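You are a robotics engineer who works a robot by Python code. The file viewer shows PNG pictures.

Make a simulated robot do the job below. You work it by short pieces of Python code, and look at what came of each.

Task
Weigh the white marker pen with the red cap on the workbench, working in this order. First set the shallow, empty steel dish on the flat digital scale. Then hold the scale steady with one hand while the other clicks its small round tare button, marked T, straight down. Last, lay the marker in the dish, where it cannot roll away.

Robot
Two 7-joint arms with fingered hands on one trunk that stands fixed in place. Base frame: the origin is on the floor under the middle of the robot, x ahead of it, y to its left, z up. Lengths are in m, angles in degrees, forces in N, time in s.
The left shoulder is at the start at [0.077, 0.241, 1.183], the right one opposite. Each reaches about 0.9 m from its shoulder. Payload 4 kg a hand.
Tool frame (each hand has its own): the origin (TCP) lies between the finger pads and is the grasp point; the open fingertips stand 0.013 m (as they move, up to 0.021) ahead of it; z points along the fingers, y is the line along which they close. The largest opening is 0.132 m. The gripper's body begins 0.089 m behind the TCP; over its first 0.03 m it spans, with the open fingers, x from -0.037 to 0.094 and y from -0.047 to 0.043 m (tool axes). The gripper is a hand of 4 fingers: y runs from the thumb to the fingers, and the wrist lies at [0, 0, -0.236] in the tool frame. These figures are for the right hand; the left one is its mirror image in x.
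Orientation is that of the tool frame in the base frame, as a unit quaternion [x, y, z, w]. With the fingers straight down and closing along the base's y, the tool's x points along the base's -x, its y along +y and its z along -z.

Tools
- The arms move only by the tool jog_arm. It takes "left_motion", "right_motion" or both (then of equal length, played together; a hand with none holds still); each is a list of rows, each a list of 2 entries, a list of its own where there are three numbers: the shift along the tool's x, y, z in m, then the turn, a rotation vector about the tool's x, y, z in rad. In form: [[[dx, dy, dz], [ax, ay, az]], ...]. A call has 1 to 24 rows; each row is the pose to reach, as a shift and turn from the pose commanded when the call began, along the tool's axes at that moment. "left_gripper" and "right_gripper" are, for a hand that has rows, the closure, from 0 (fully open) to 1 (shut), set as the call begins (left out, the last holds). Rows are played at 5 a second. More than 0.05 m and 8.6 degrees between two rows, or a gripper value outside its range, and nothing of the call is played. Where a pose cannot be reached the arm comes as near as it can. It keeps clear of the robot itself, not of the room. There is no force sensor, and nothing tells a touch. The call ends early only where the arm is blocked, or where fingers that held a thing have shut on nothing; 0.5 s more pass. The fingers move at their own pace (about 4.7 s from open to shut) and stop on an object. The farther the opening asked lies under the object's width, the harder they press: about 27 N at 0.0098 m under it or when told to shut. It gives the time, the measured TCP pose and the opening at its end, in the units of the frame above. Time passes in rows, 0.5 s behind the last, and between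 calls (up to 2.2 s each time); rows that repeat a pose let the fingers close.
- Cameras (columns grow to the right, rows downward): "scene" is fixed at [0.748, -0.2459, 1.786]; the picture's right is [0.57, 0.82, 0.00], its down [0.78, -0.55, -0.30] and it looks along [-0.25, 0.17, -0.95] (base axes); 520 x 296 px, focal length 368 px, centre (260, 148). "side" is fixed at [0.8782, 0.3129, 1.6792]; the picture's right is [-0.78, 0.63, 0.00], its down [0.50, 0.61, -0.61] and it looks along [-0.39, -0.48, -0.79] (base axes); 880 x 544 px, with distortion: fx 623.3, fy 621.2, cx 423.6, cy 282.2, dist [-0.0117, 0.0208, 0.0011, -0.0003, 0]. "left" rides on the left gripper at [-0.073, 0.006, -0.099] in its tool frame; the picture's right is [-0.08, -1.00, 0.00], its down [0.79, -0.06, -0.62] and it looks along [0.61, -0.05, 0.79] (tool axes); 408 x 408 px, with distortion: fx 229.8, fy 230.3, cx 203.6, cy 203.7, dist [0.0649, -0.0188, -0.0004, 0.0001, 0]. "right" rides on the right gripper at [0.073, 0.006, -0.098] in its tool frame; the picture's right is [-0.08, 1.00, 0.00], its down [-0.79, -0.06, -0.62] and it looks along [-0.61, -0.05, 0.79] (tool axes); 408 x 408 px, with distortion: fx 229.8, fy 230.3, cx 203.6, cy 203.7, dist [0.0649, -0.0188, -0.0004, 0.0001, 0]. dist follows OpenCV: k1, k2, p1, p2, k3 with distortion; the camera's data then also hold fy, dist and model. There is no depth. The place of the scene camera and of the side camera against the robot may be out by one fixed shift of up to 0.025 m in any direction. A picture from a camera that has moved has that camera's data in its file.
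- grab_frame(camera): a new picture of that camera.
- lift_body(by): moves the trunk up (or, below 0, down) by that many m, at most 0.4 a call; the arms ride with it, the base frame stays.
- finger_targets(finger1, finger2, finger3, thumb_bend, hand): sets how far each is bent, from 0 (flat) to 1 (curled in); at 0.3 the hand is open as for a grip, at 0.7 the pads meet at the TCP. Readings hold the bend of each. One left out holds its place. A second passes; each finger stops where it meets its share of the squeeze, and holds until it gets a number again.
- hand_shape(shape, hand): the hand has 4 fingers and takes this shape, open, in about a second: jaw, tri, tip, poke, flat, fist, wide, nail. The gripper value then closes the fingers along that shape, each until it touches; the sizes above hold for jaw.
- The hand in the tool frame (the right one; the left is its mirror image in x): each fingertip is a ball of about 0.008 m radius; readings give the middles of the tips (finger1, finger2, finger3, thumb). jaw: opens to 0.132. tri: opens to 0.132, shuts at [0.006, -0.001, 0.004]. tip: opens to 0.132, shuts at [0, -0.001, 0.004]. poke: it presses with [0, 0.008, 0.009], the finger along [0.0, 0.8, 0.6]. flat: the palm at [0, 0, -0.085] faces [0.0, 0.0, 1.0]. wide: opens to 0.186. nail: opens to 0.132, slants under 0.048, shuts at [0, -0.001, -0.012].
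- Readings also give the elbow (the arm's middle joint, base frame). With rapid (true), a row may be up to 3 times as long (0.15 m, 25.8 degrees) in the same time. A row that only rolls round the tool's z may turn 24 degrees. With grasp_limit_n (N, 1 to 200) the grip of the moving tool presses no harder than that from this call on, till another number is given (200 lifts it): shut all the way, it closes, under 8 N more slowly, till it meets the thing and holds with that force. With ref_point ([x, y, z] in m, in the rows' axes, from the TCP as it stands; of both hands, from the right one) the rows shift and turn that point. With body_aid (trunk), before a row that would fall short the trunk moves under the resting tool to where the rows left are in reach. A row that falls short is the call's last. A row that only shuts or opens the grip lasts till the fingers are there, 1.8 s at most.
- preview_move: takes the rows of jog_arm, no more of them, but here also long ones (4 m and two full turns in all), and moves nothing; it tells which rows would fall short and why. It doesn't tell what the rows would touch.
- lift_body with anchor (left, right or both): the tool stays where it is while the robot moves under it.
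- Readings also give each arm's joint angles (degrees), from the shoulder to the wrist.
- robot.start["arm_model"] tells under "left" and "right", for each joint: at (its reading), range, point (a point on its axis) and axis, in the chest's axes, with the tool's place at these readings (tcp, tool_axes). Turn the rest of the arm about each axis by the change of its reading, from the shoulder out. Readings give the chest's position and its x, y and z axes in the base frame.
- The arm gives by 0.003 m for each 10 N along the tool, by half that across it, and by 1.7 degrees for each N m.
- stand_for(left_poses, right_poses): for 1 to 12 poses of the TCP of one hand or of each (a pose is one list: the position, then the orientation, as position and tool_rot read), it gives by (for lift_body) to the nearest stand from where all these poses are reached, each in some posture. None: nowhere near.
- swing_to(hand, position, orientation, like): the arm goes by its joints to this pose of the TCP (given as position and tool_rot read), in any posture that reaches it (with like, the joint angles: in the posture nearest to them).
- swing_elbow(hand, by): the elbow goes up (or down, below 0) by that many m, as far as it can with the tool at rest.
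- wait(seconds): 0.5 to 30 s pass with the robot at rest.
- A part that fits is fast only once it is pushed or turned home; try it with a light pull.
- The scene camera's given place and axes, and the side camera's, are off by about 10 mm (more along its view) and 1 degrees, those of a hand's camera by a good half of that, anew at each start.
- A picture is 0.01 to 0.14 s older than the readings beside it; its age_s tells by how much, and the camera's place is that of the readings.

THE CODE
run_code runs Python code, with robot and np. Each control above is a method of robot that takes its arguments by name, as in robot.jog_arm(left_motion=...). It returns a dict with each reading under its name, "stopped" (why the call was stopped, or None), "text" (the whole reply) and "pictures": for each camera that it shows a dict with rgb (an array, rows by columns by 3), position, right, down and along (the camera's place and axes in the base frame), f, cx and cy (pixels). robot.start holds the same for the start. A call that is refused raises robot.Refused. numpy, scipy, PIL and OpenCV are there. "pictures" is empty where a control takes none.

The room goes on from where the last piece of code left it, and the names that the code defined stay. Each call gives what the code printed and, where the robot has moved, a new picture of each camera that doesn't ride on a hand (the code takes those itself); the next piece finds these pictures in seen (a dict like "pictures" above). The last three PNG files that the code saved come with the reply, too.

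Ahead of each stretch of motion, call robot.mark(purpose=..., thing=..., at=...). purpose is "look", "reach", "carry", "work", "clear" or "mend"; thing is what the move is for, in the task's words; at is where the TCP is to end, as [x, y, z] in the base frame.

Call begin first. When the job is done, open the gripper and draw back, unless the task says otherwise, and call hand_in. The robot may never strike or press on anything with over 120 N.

Request:
begin()

```text
The code runs in /workdir/runs/start0.
clock: 0.0
left_position: [0.5212, 0.186, 1.1793]
left_tool_rot: [0.0, 1.0, 0.0, 0.0]
left_opening: 0.1319
left_shape: jaw
left_bend: [0.3, 0.3, 0.3, 0.3]
left_fingertips: [[-0.0227, 0.0746, 0.005], [-0.0001, 0.0733, 0.0047], [0.0232, 0.0738, 0.0049], [-0.0001, -0.076, 0.0038]]
left_joint angles: [167.6, -5.8, 2.9, 91.5, 4.9, -69.8, 92.9]
left_elbow: [0.2121, 0.2053, 1.4977]
right_position: [0.4289, -0.2628, 1.1719]
right_tool_rot: [0.0, 1.0, 0.0, 0.001]
right_opening: 0.1319
right_shape: jaw
right_bend: [0.3, 0.3, 0.3, 0.3]
right_fingertips: [[0.0229, 0.0736, 0.0051], [0.0003, 0.0737, 0.0049], [-0.023, 0.0743, 0.005], [0.0006, -0.0744, 0.0038]]
right_joint angles: [169.4, 41.8, 35.6, 112.4, 136.1, 81.8, 131.5]
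right_elbow: [0.1794, -0.4571, 1.4325]
trunk travel left (down, up): [-0.196, 0.155]
chest position: [0.0564, 0.0012, 1.186]
chest axes: [[0.9945, 0.0, -0.1046], [0.0, 1.0, 0.0], [0.1046, 0.0, 0.9945]]
at 0 s; pictures: scene, side
```

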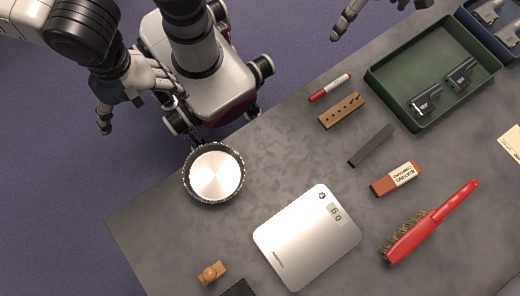

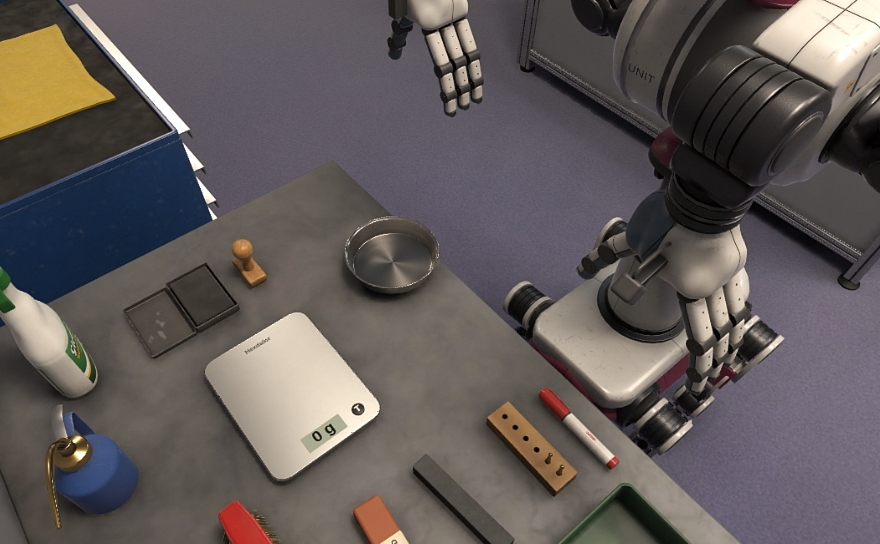

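```python
import cv2, json
from PIL import Image
print(robot.start.keys())
print(robot.start['text'])
print(robot.start['arm_model'])
P={}
for c in ['scene','side','left','right']:
    r=robot.grab_frame(camera=c)
    p=r['pictures'][c]
    P[c]=p
    print(c,{k:v for k,v in p.items() if k!='rgb'})
def up(img,name,s=3,box=None):
    if box: img=img[box[1]:box[3],box[0]:box[2]]
    Image.fromarray(img).resize((img.shape[1]*s,img.shape[0]*s),Image.BICUBIC).save(name)
up(P['scene']['rgb'],'a.png',3)
up(P['left']['rgb'],'b.png',2)
up(P['right']['rgb'],'c.png',2)
```

```text
dict_keys(['stopped', 'text', 'clock', 'left_position', 'left_tool_rot', 'left_opening', 'left_shape', 'left_bend', 'left_fingertips', 'left_joint angles', 'left_elbow', 'right_position', 'right_tool_rot', 'right_opening', 'right_shape', 'right_bend', 'right_fingertips', 'right_joint angles', 'right_elbow', 'trunk travel left (down, up)', 'chest position', 'chest axes', 'pictures', 'arm_model'])
clock: 0.0
left_position: [0.5212, 0.186, 1.1793]
left_tool_rot: [0.0, 1.0, 0.0, 0.0]
left_opening: 0.1319
left_shape: jaw
left_bend: [0.3, 0.3, 0.3, 0.3]
left_fingertips: [[-0.0227, 0.0746, 0.005], [-0.0001, 0.0733, 0.0047], [0.0232, 0.0738, 0.0049], [-0.0001, -0.076, 0.0038]]
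left_joint angles: [167.6, -5.8, 2.9, 91.5, 4.9, -69.8, 92.9]
left_elbow: [0.2121, 0.2053, 1.4977]
right_position: [0.4289, -0.2628, 1.1719]
right_tool_rot: [0.0, 1.0, 0.0, 0.001]
right_opening: 0.1319
right_shape: jaw
right_bend: [0.3, 0.3, 0.3, 0.3]
right_fingertips: [[0.0229, 0.0736, 0.0051], [0.0003, 0.0737, 0.0049], [-0.023, 0.0743, 0.005], [0.0006, -0.0744, 0.0038]]
right_joint angles: [169.4, 41.8, 35.6, 112.4, 136.1, 81.8, 131.5]
right_elbow: [0.1794, -0.4571, 1.4325]
trunk travel left (down, up): [-0.196, 0.155]
chest position: [0.0564, 0.0012, 1.186]
chest axes: [[0.9945, 0.0, -0.1046], [0.0, 1.0, 0.0], [0.1046, 0.0, 0.9945]]
{'left': {'at': [167.6, -5.78, 2.9, 91.5, 4.86, -69.82, 92.91], 'range': [[-66.0, 170.0], [-23.0, 147.0], [-147.0, 147.0], [2.0, 144.0], [-164.0, 164.0], [-115.0, 115.0], [-172.0, 172.0]], 'point': [[0.02, 0.1702, 0.0], [0.02, 0.2412, 0.0], [0.042, 0.2308, 0.1001], [0.1229, 0.2051, 0.3268], [0.2284, 0.1972, 0.3314], [0.437, 0.1869, 0.2786], [0.4428, 0.1869, 0.224]], 'axis': [[0.0, -1.0, 0.0], [-0.9767, 0.0, 0.2147], [-0.2136, 0.1007, -0.9717], [0.071, 0.9936, 0.0873], [-0.9684, 0.0477, 0.2448], [-0.0505, -0.9987, -0.0053], [-0.1048, 0.0, 0.9945]], 'slides': [False, False, False, False, False, False, False], 'tcp': [0.4618, 0.1869, 0.0436], 'tool_axes': [[-0.9945, 0.0, -0.1048], [0.0, 1.0, 0.0], [0.1048, 0.0, -0.9945]]}, 'right': {'at': [169.42, 41.85, 35.57, 112.43, 136.11, 81.79, 131.45], 'range': [[-66.0, 170.0], [-23.0, 147.0], [-147.0, 147.0], [2.0, 144.0], [-164.0, 164.0], [-115.0, 115.0], [-172.0, 172.0]], 'point': [[0.02, -0.1702, 0.0], [0.02, -0.2412, 0.0], [0.0341, -0.3099, 0.0754], [0.0934, -0.457, 0.2584], [0.1837, -0.4043, 0.2751], [0.3459, -0.2632, 0.2611], [0.3516, -0.2632, 0.2064]], 'axis': [[0.0, -1.0, 0.0], [0.983, 0.0, -0.1836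], [0.1368, -0.6671, 0.7323], [-0.4721, 0.606, 0.6402], [0.7528, 0.6551, -0.0649], [-0.6583, 0.7496, -0.0692], [0.1043, -0.0003, -0.9946]], 'slides': [False, False, False, False, False, False, False], 'tcp': [0.3705, -0.2632, 0.026], 'tool_axes': [[-0.9946, 0.0001, -0.1043], [0.0002, 1.0, -0.0003], [0.1043, -0.0003, -0.9946]]}}
scene {'position': array([ 0.748 , -0.2459,  1.786 ]), 'right': array([0.5739, 0.8189, 0.    ]), 'down': array([ 0.78  , -0.5467, -0.3046]), 'along': array([-0.2494,  0.1748, -0.9525]), 'f': 368.2, 'cx': 260.0, 'cy': 148.0, 'age_s': 0.035}
side {'position': array([0.8782, 0.3129, 1.6792]), 'right': array([-0.7778,  0.6285,  0.    ]), 'down': array([ 0.4957,  0.6135, -0.6147]), 'along': array([-0.3863, -0.4781, -0.7888]), 'f': 623.3, 'cx': 423.6, 'cy': 282.2, 'fy': 621.2, 'dist': array([-0.0117,  0.0208,  0.0011, -0.0003,  0.    ]), 'model': 'radial', 'age_s': 0.049}
left {'position': array([0.5944, 0.1921, 1.279 ]), 'right': array([ 7.76e-02, -9.97e-01, -2.00e-04]), 'down': array([-0.785 , -0.0613,  0.6165]), 'along': array([-0.6146, -0.0477, -0.7874]), 'f': 229.8, 'cx': 203.6, 'cy': 203.7, 'fy': 230.3, 'dist': array([ 0.0649, -0.0188, -0.0004,  0.0001,  0.    ]), 'model': 'radial', 'age_s': 0.053}
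right {'position': array([ 0.3562, -0.2571,  1.2701]), 'right': array([ 7.820e-02,  9.969e-01, -4.000e-04]), 'down': array([ 0.7856, -0.0614,  0.6157]), 'along': array([ 0.6138, -0.0485, -0.7879]), 'f': 229.8, 'cx': 203.6, 'cy': 203.7, 'fy': 230.3, 'dist': array([ 0.0649, -0.0188, -0.0004,  0.0001,  0.    ]), 'model': 'radial', 'age_s': 0.04}
at 0 s; pictures: a.png, b.png, c.png
```

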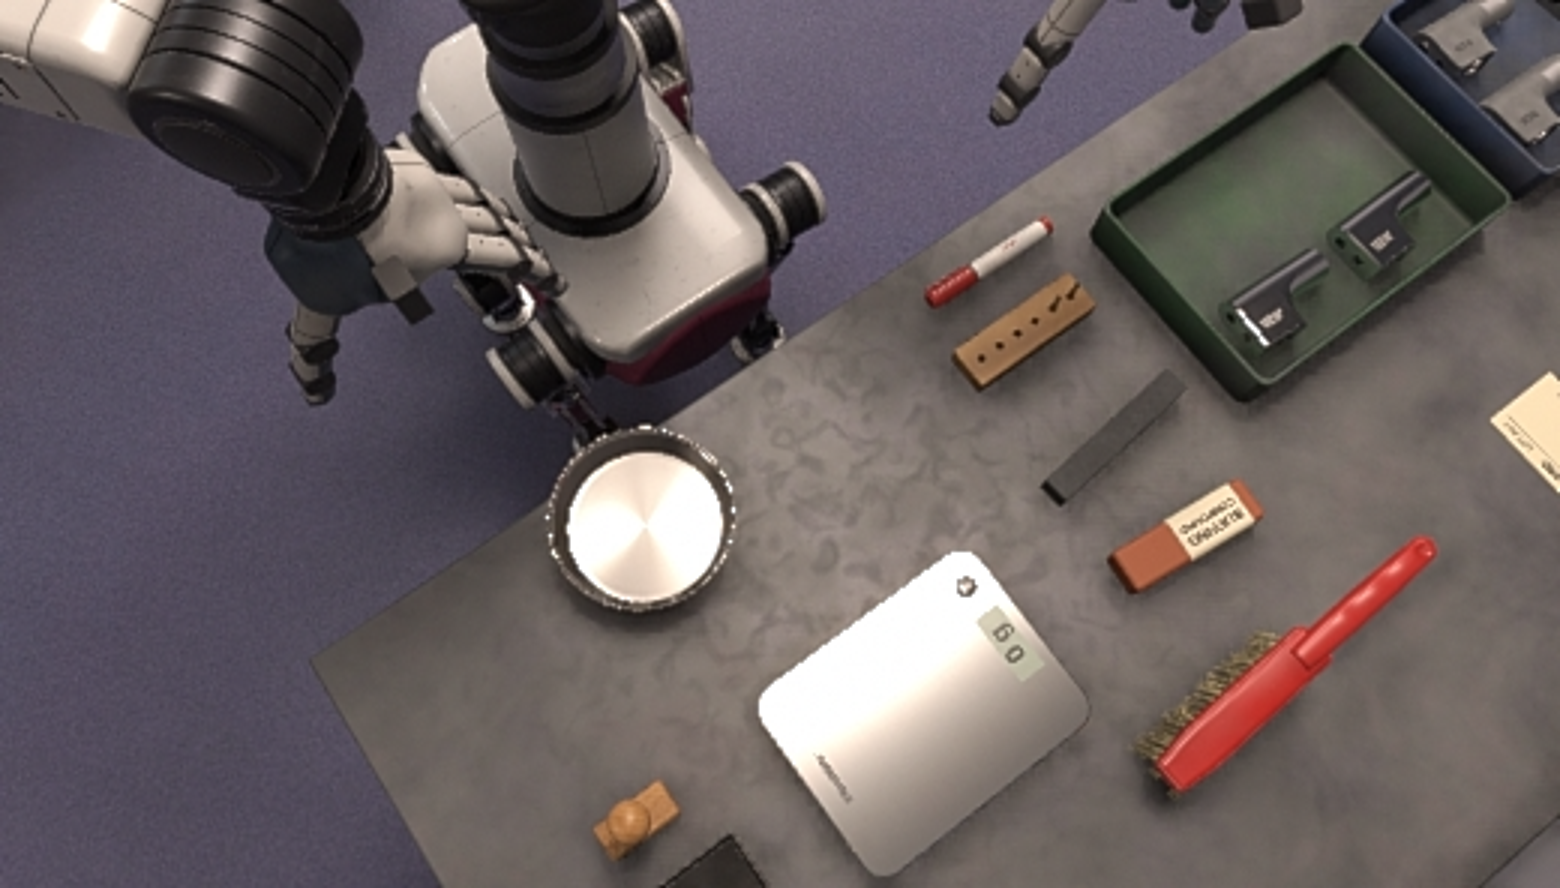

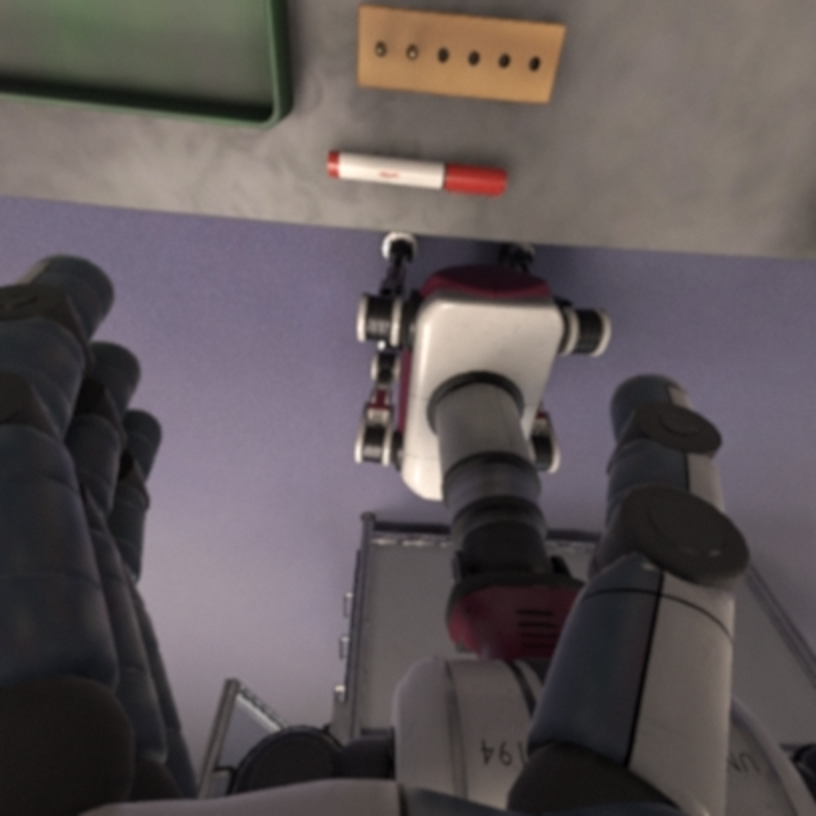

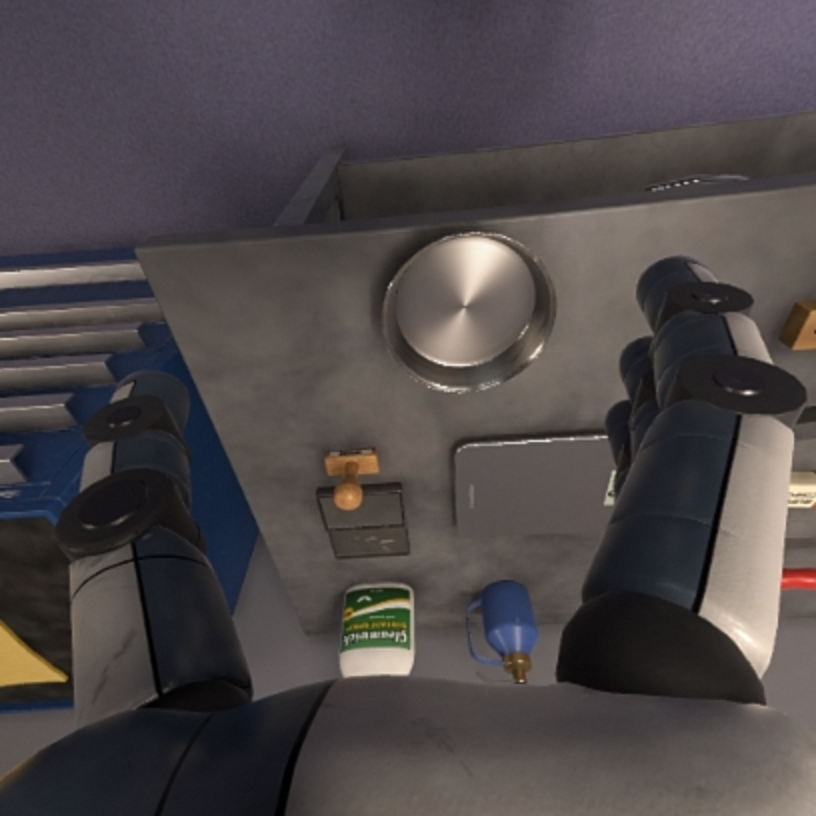

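```python
import pickle
pickle.dump(P,open('P0.pkl','wb'))
from PIL import ImageDraw
def crop(img,name,box,s,grid=10,pts=None):
    x0,y0,x1,y1=box
    im=Image.fromarray(np.ascontiguousarray(img[y0:y1,x0:x1])).resize(((x1-x0)*s,(y1-y0)*s),Image.BICUBIC)
    d=ImageDraw.Draw(im)
    for x in range((x0//grid+1)*grid,x1,grid):
        X=(x-x0+0.5)*s; d.line([X,0,X,8],fill=(255,255,0)); d.text((X+2,8),str(x),fill=(255,255,0))
    for y in range((y0//grid+1)*grid,y1,grid):
        Y=(y-y0+0.5)*s; d.line([0,Y,8,Y],fill=(255,255,0)); d.text((10,Y-5),str(y),fill=(255,255,0))
    if pts is not None:
        for q in pts:
            X=(q[0]-x0+0.5)*s;Y=(q[1]-y0+0.5)*s
            d.ellipse([X-1.5,Y-1.5,X+1.5,Y+1.5],fill=(0,255,0))
    im.save(name)
crop(P['side']['rgb'],'a.png',(180,140,480,500),4,20)
crop(P['side']['rgb'],'b.png',(400,340,720,544),5,20)
crop(P['right']['rgb'],'c.png',(50,80,408,290),4,20)
```

```text
at 0 s; pictures: a.png, b.png, c.png
```

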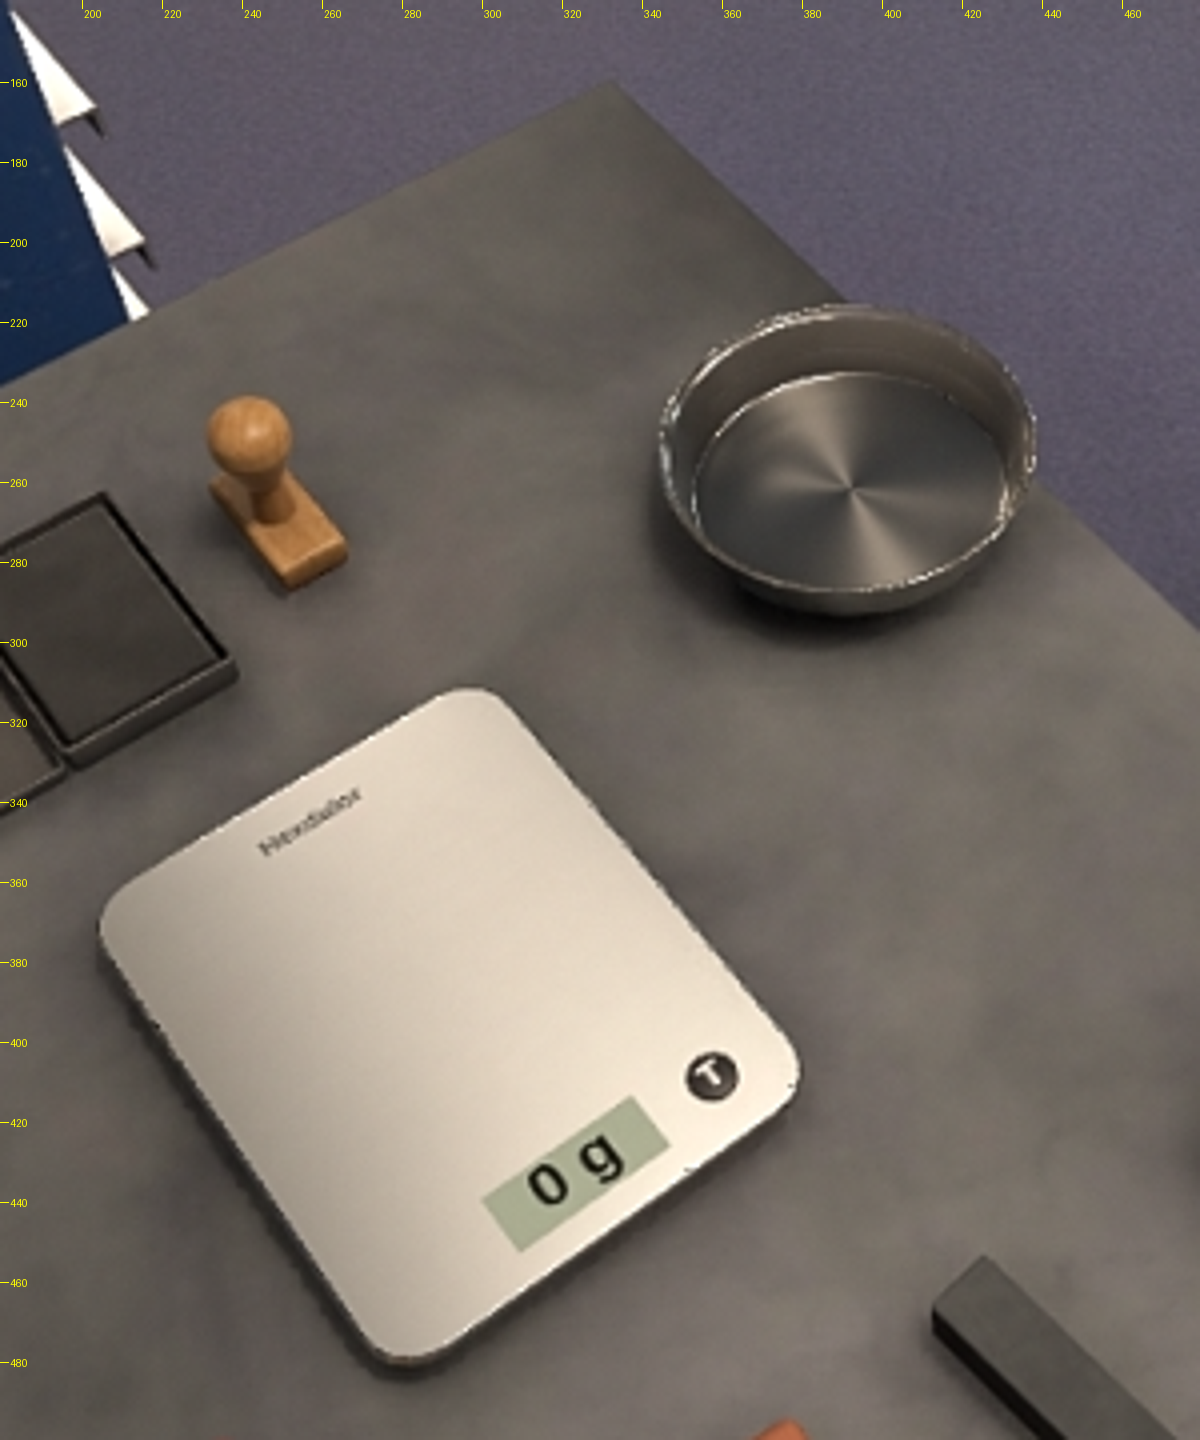

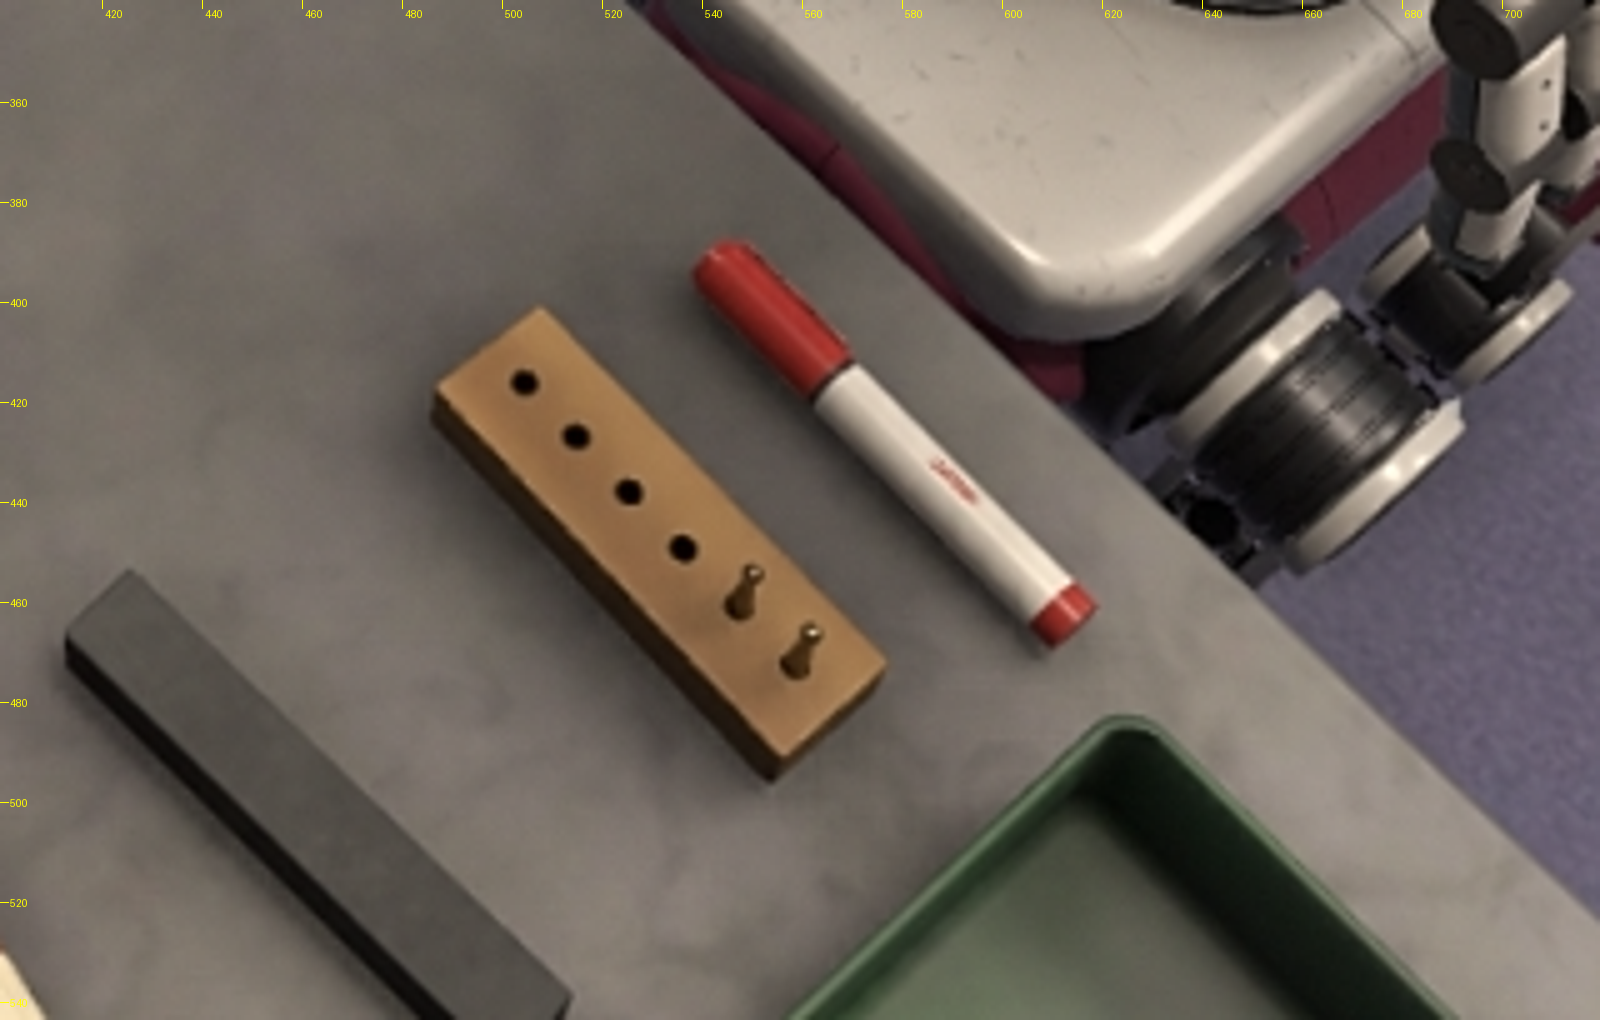

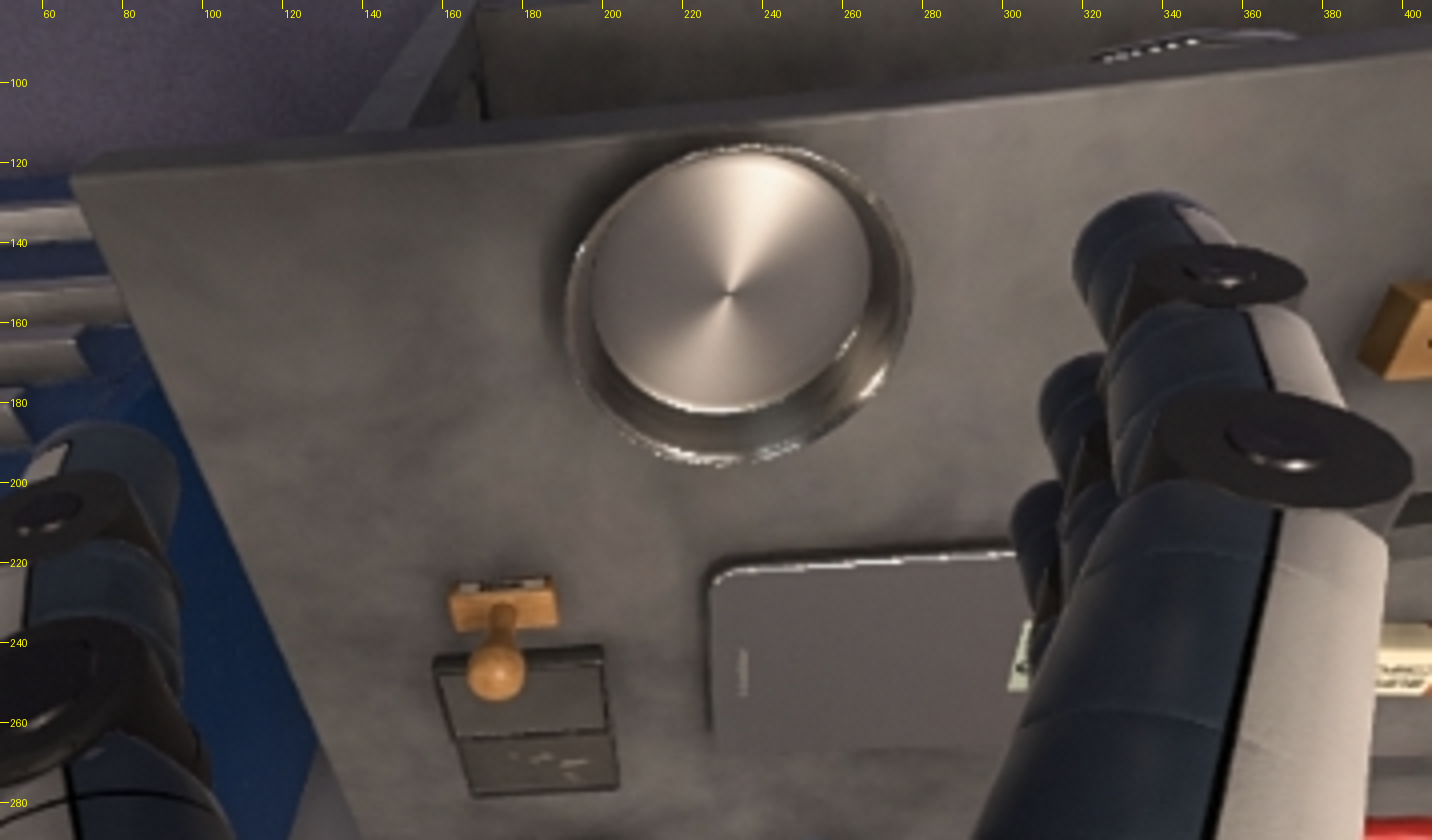

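```python
crop(P['scene']['rgb'],'a.png',(90,130,370,296),6,10)
crop(P['scene']['rgb'],'b.png',(290,10,470,210),7,10)
crop(P['left']['rgb'],'c.png',(110,0,310,130),8,10)
```

```text
at 0 s; pictures: a.png, b.png, c.png
```

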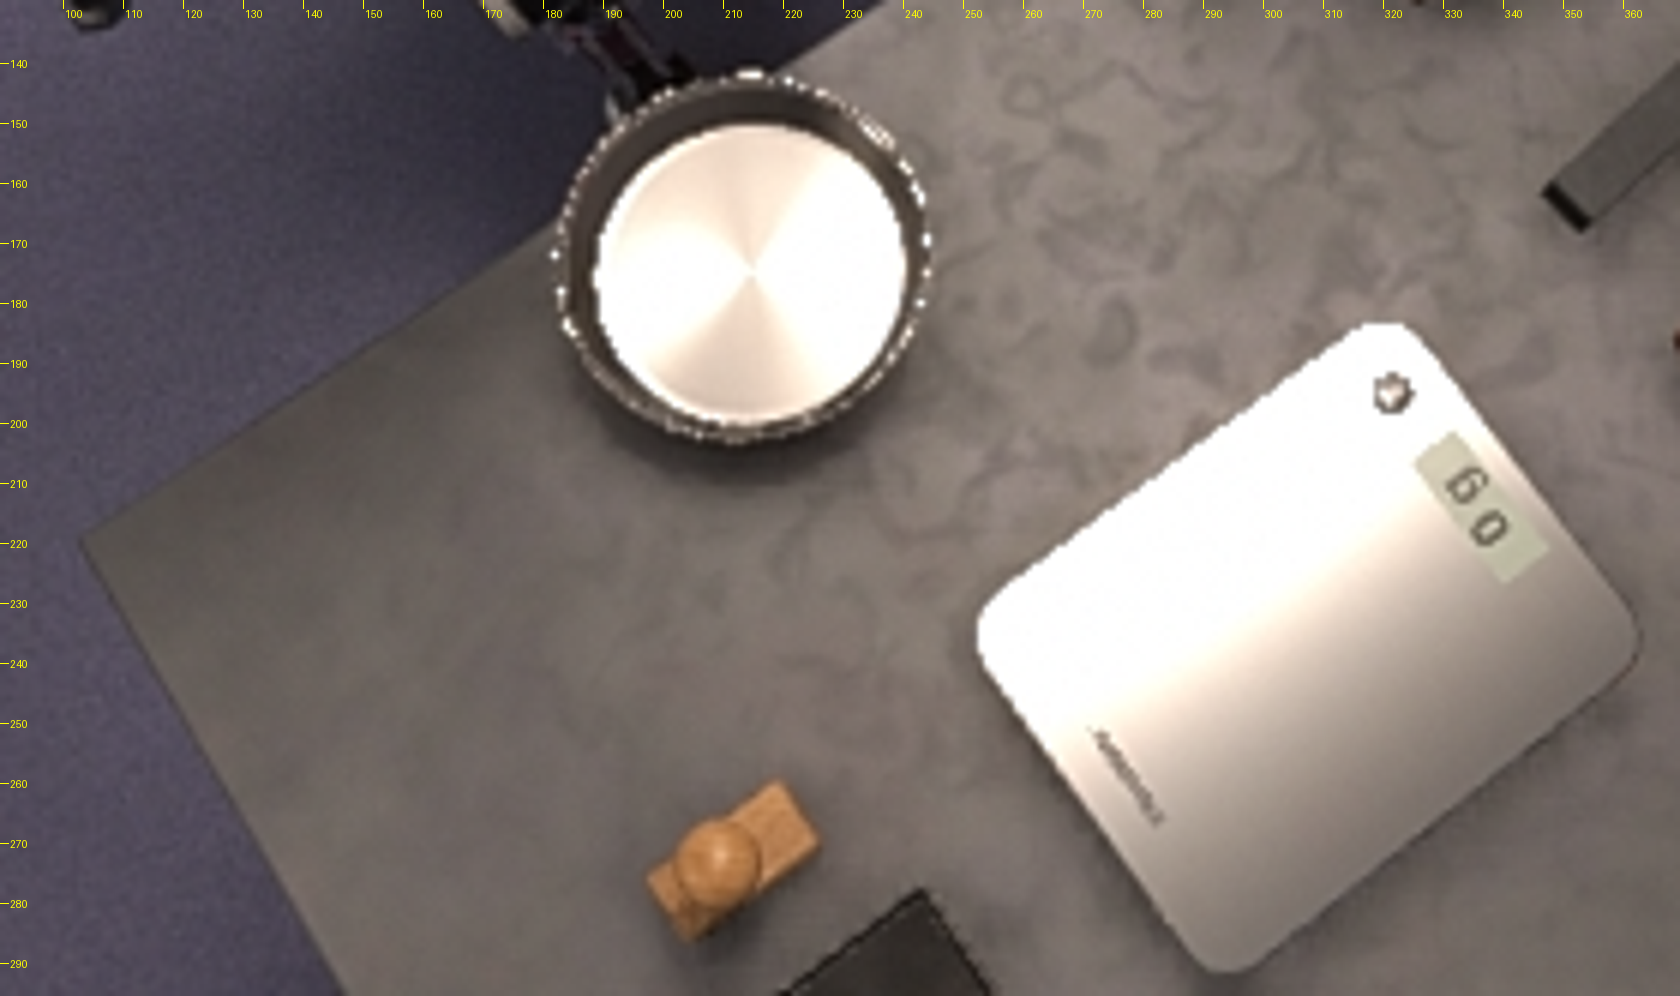

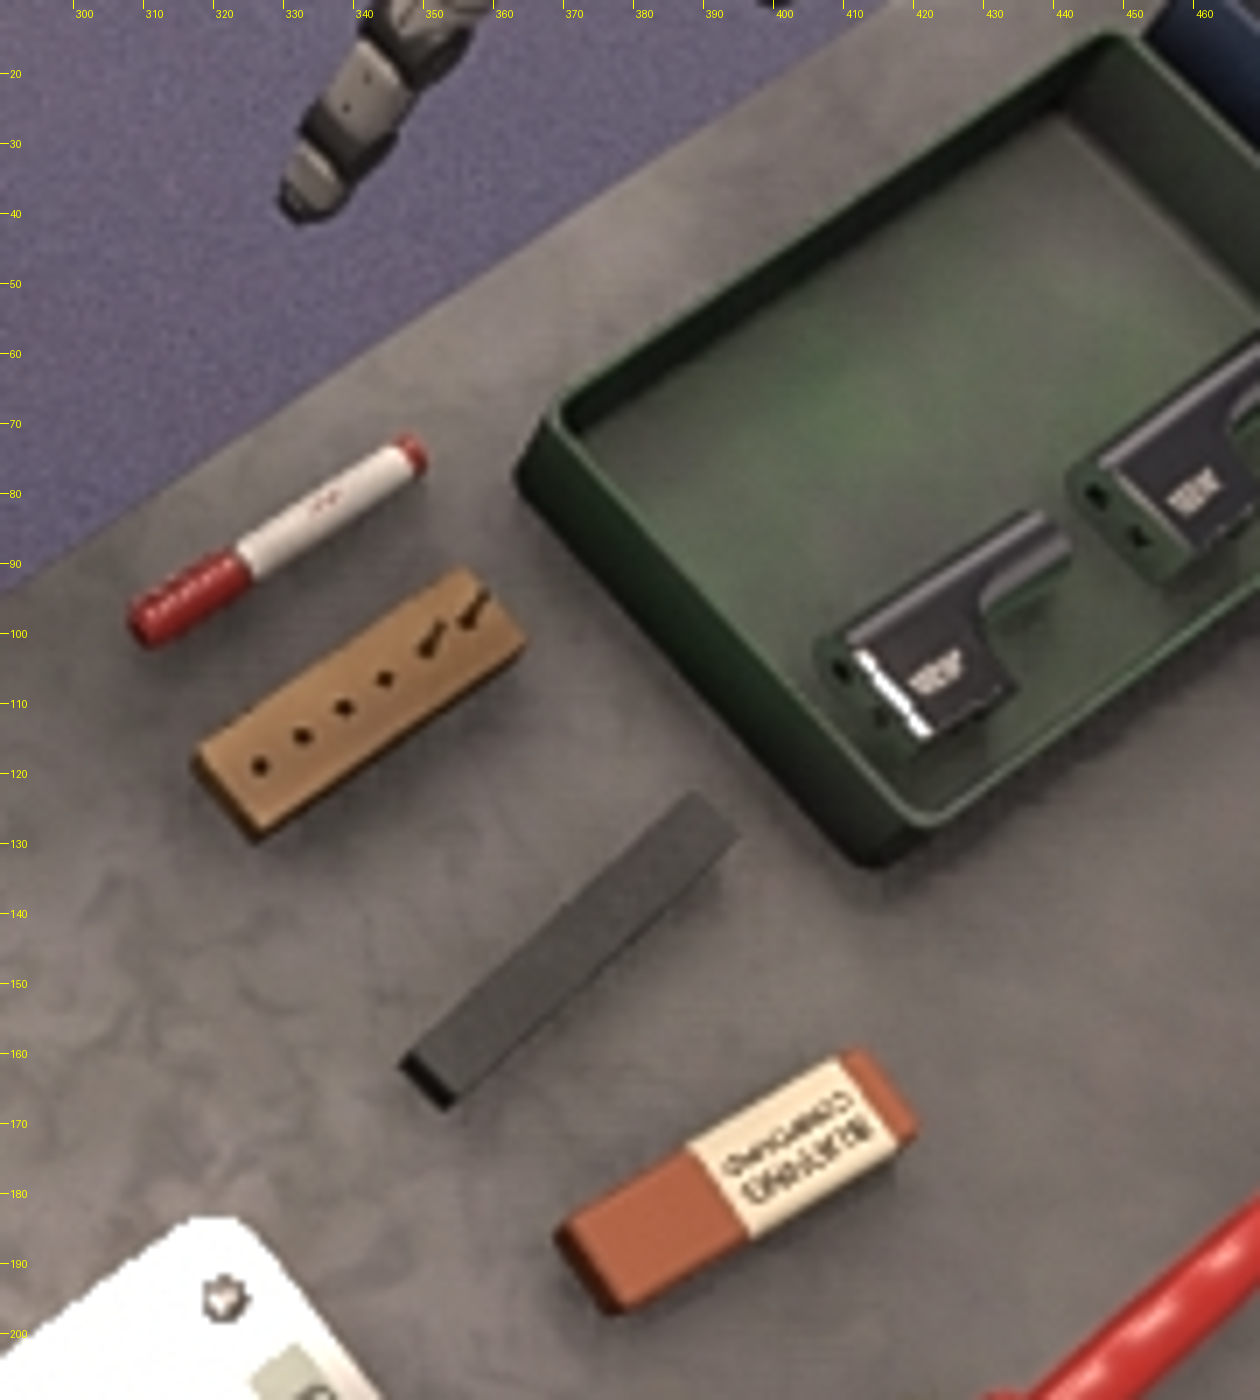

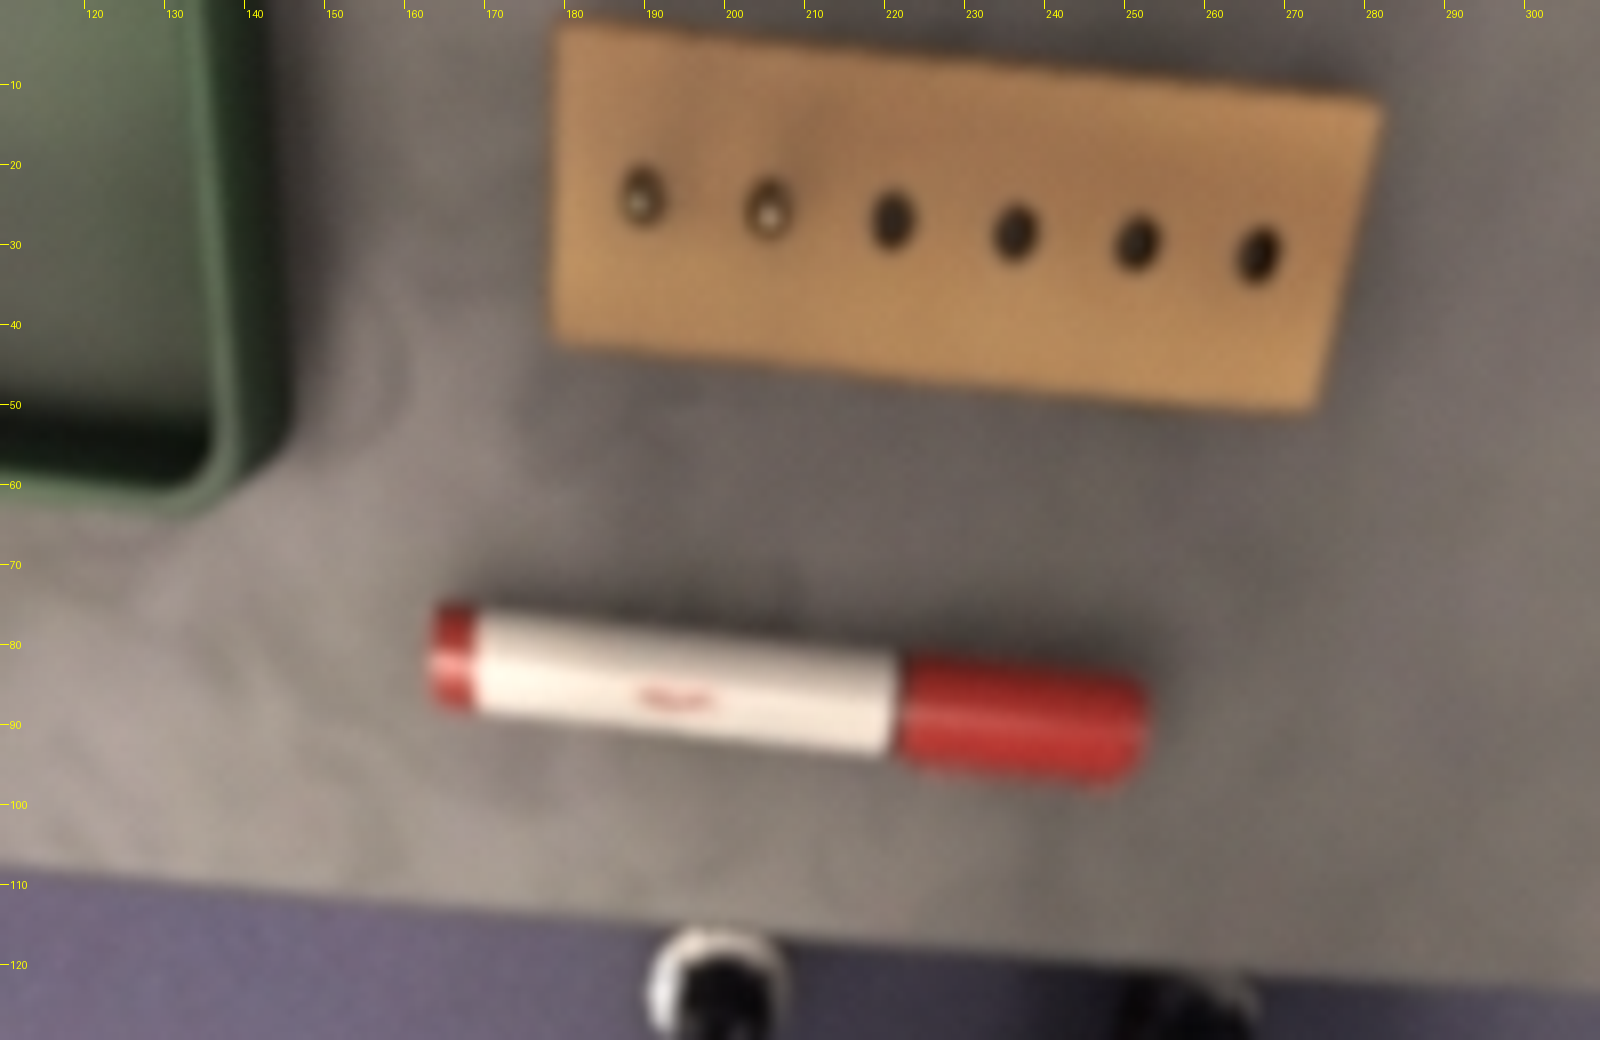

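```python
from scipy.spatial.transform import Rotation as Rot
from scipy.optimize import least_squares
def camR(p): 
    M=np.array([p['right'],p['down'],p['along']]).T
    u,_,vt=np.linalg.svd(M); return u@vt
def proj_c(p,Xc):
    Xc=np.atleast_2d(Xc)
    x=Xc[:,0]/Xc[:,2];y=Xc[:,1]/Xc[:,2]
    if 'dist' in p:
        k1,k2,p1,p2,k3=p['dist'];r2=x*x+y*y;f=1+k1*r2+k2*r2**2+k3*r2**3
        x,y=x*f+2*p1*x*y+p2*(r2+2*x*x),y*f+p1*(r2+2*y*y)+2*p2*x*y
    return np.stack([p['f']*x+p['cx'],p.get('fy',p['f'])*y+p['cy']],1)
def proj(p,X):
    return proj_c(p,(np.atleast_2d(X)-p['position'])@camR(p))
def ray(p,uv):
    K=np.array([[p['f'],0,p['cx']],[0,p.get('fy',p['f']),p['cy']],[0,0,1.]])
    n=cv2.undistortPoints(np.array(uv,float).reshape(-1,1,2),K,np.array(p.get('dist',np.zeros(5)),float)).reshape(-1,2)
    d=np.c_[n,np.ones(len(n))]@camR(p).T
    return d/np.linalg.norm(d,axis=1,keepdims=True)
def onz(p,uv,z):
    d=ray(p,uv); t=(z-p['position'][2])/d[:,2]
    return p['position']+d*t[:,None]
def tips(r,h):
    return np.array(r[h+'_position'])+Rot.from_quat(r[h+'_tool_rot']).apply(np.array(r[h+'_fingertips']))
S0=robot.start
for c in P:
    print(c, proj(P[c],tips(S0,'left')).round(1).tolist(), proj(P[c],tips(S0,'right')).round(1).tolist())
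allt=np.r_[tips(S0,'left'),tips(S0,'right')]
def multi(items,name,W=1600):
    ims=[]
    for (img,box,s,pts) in items:
        crop(img,'_t.png',box,s,10,pts); ims.append(Image.open('_t.png').copy())
    x=y=0;h=0;pos=[]
    for im in ims:
        if x+im.width>W and x>0: x=0;y+=h+4;h=0
        pos.append((x,y));x+=im.width+4;h=max(h,im.height)
    out=Image.new('RGB',(max(p[0]+i.width for p,i in zip(pos,ims)),y+h))
    for p_,im in zip(pos,ims): out.paste(im,p_)
    import os; os.remove('_t.png')
    out.save(name)
ps=proj(P['side'],allt);pc=proj(P['scene'],allt)
multi([(P['side']['rgb'],(375,20,495,130),6,ps),(P['side']['rgb'],(565,230,635,295),8,ps),(P['side']['rgb'],(670,330,760,410),8,ps)],'a.png')
multi([(P['scene']['rgb'],(80,60,210,145),9,pc),(P['scene']['rgb'],(315,0,445,55),9,pc)],'b.png')
multi([(P['left']['rgb'],(0,100,408,300),3,proj(P['left'],tips(S0,'left'))),(P['right']['rgb'],(0,100,408,300),3,proj(P['right'],tips(S0,'right')))],'c.png')
```

```text
scene [[411.8, 20.6], [403.6, 12.9], [395.9, 4.8], [344.8, 50.5]] [[179.5, 89.3], [185.8, 98.3], [192.8, 107.7], [114.2, 141.6]]
side [[679.5, 408.7], [693.9, 393.2], [709.8, 379.4], [571.5, 290.3]] [[462.5, 111.8], [449.6, 118.4], [436.3, 125.6], [382.5, 67.4]]
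left [[48.9, 141.2], [66.1, 182.6], [77.0, 215.6], [340.7, 201.2]] [[592.6, 312.2], [613.3, 297.8], [631.9, 280.3], [601.3, 276.2]]
right [[-58.2, 174.7], [-599.2, 142.8], [-1654.8, 129.0], [610.2, 255.7]] [[359.3, 141.2], [344.6, 183.0], [333.6, 216.5], [68.4, 201.4]]
at 0 s; pictures: a.png, b.png, c.png
```

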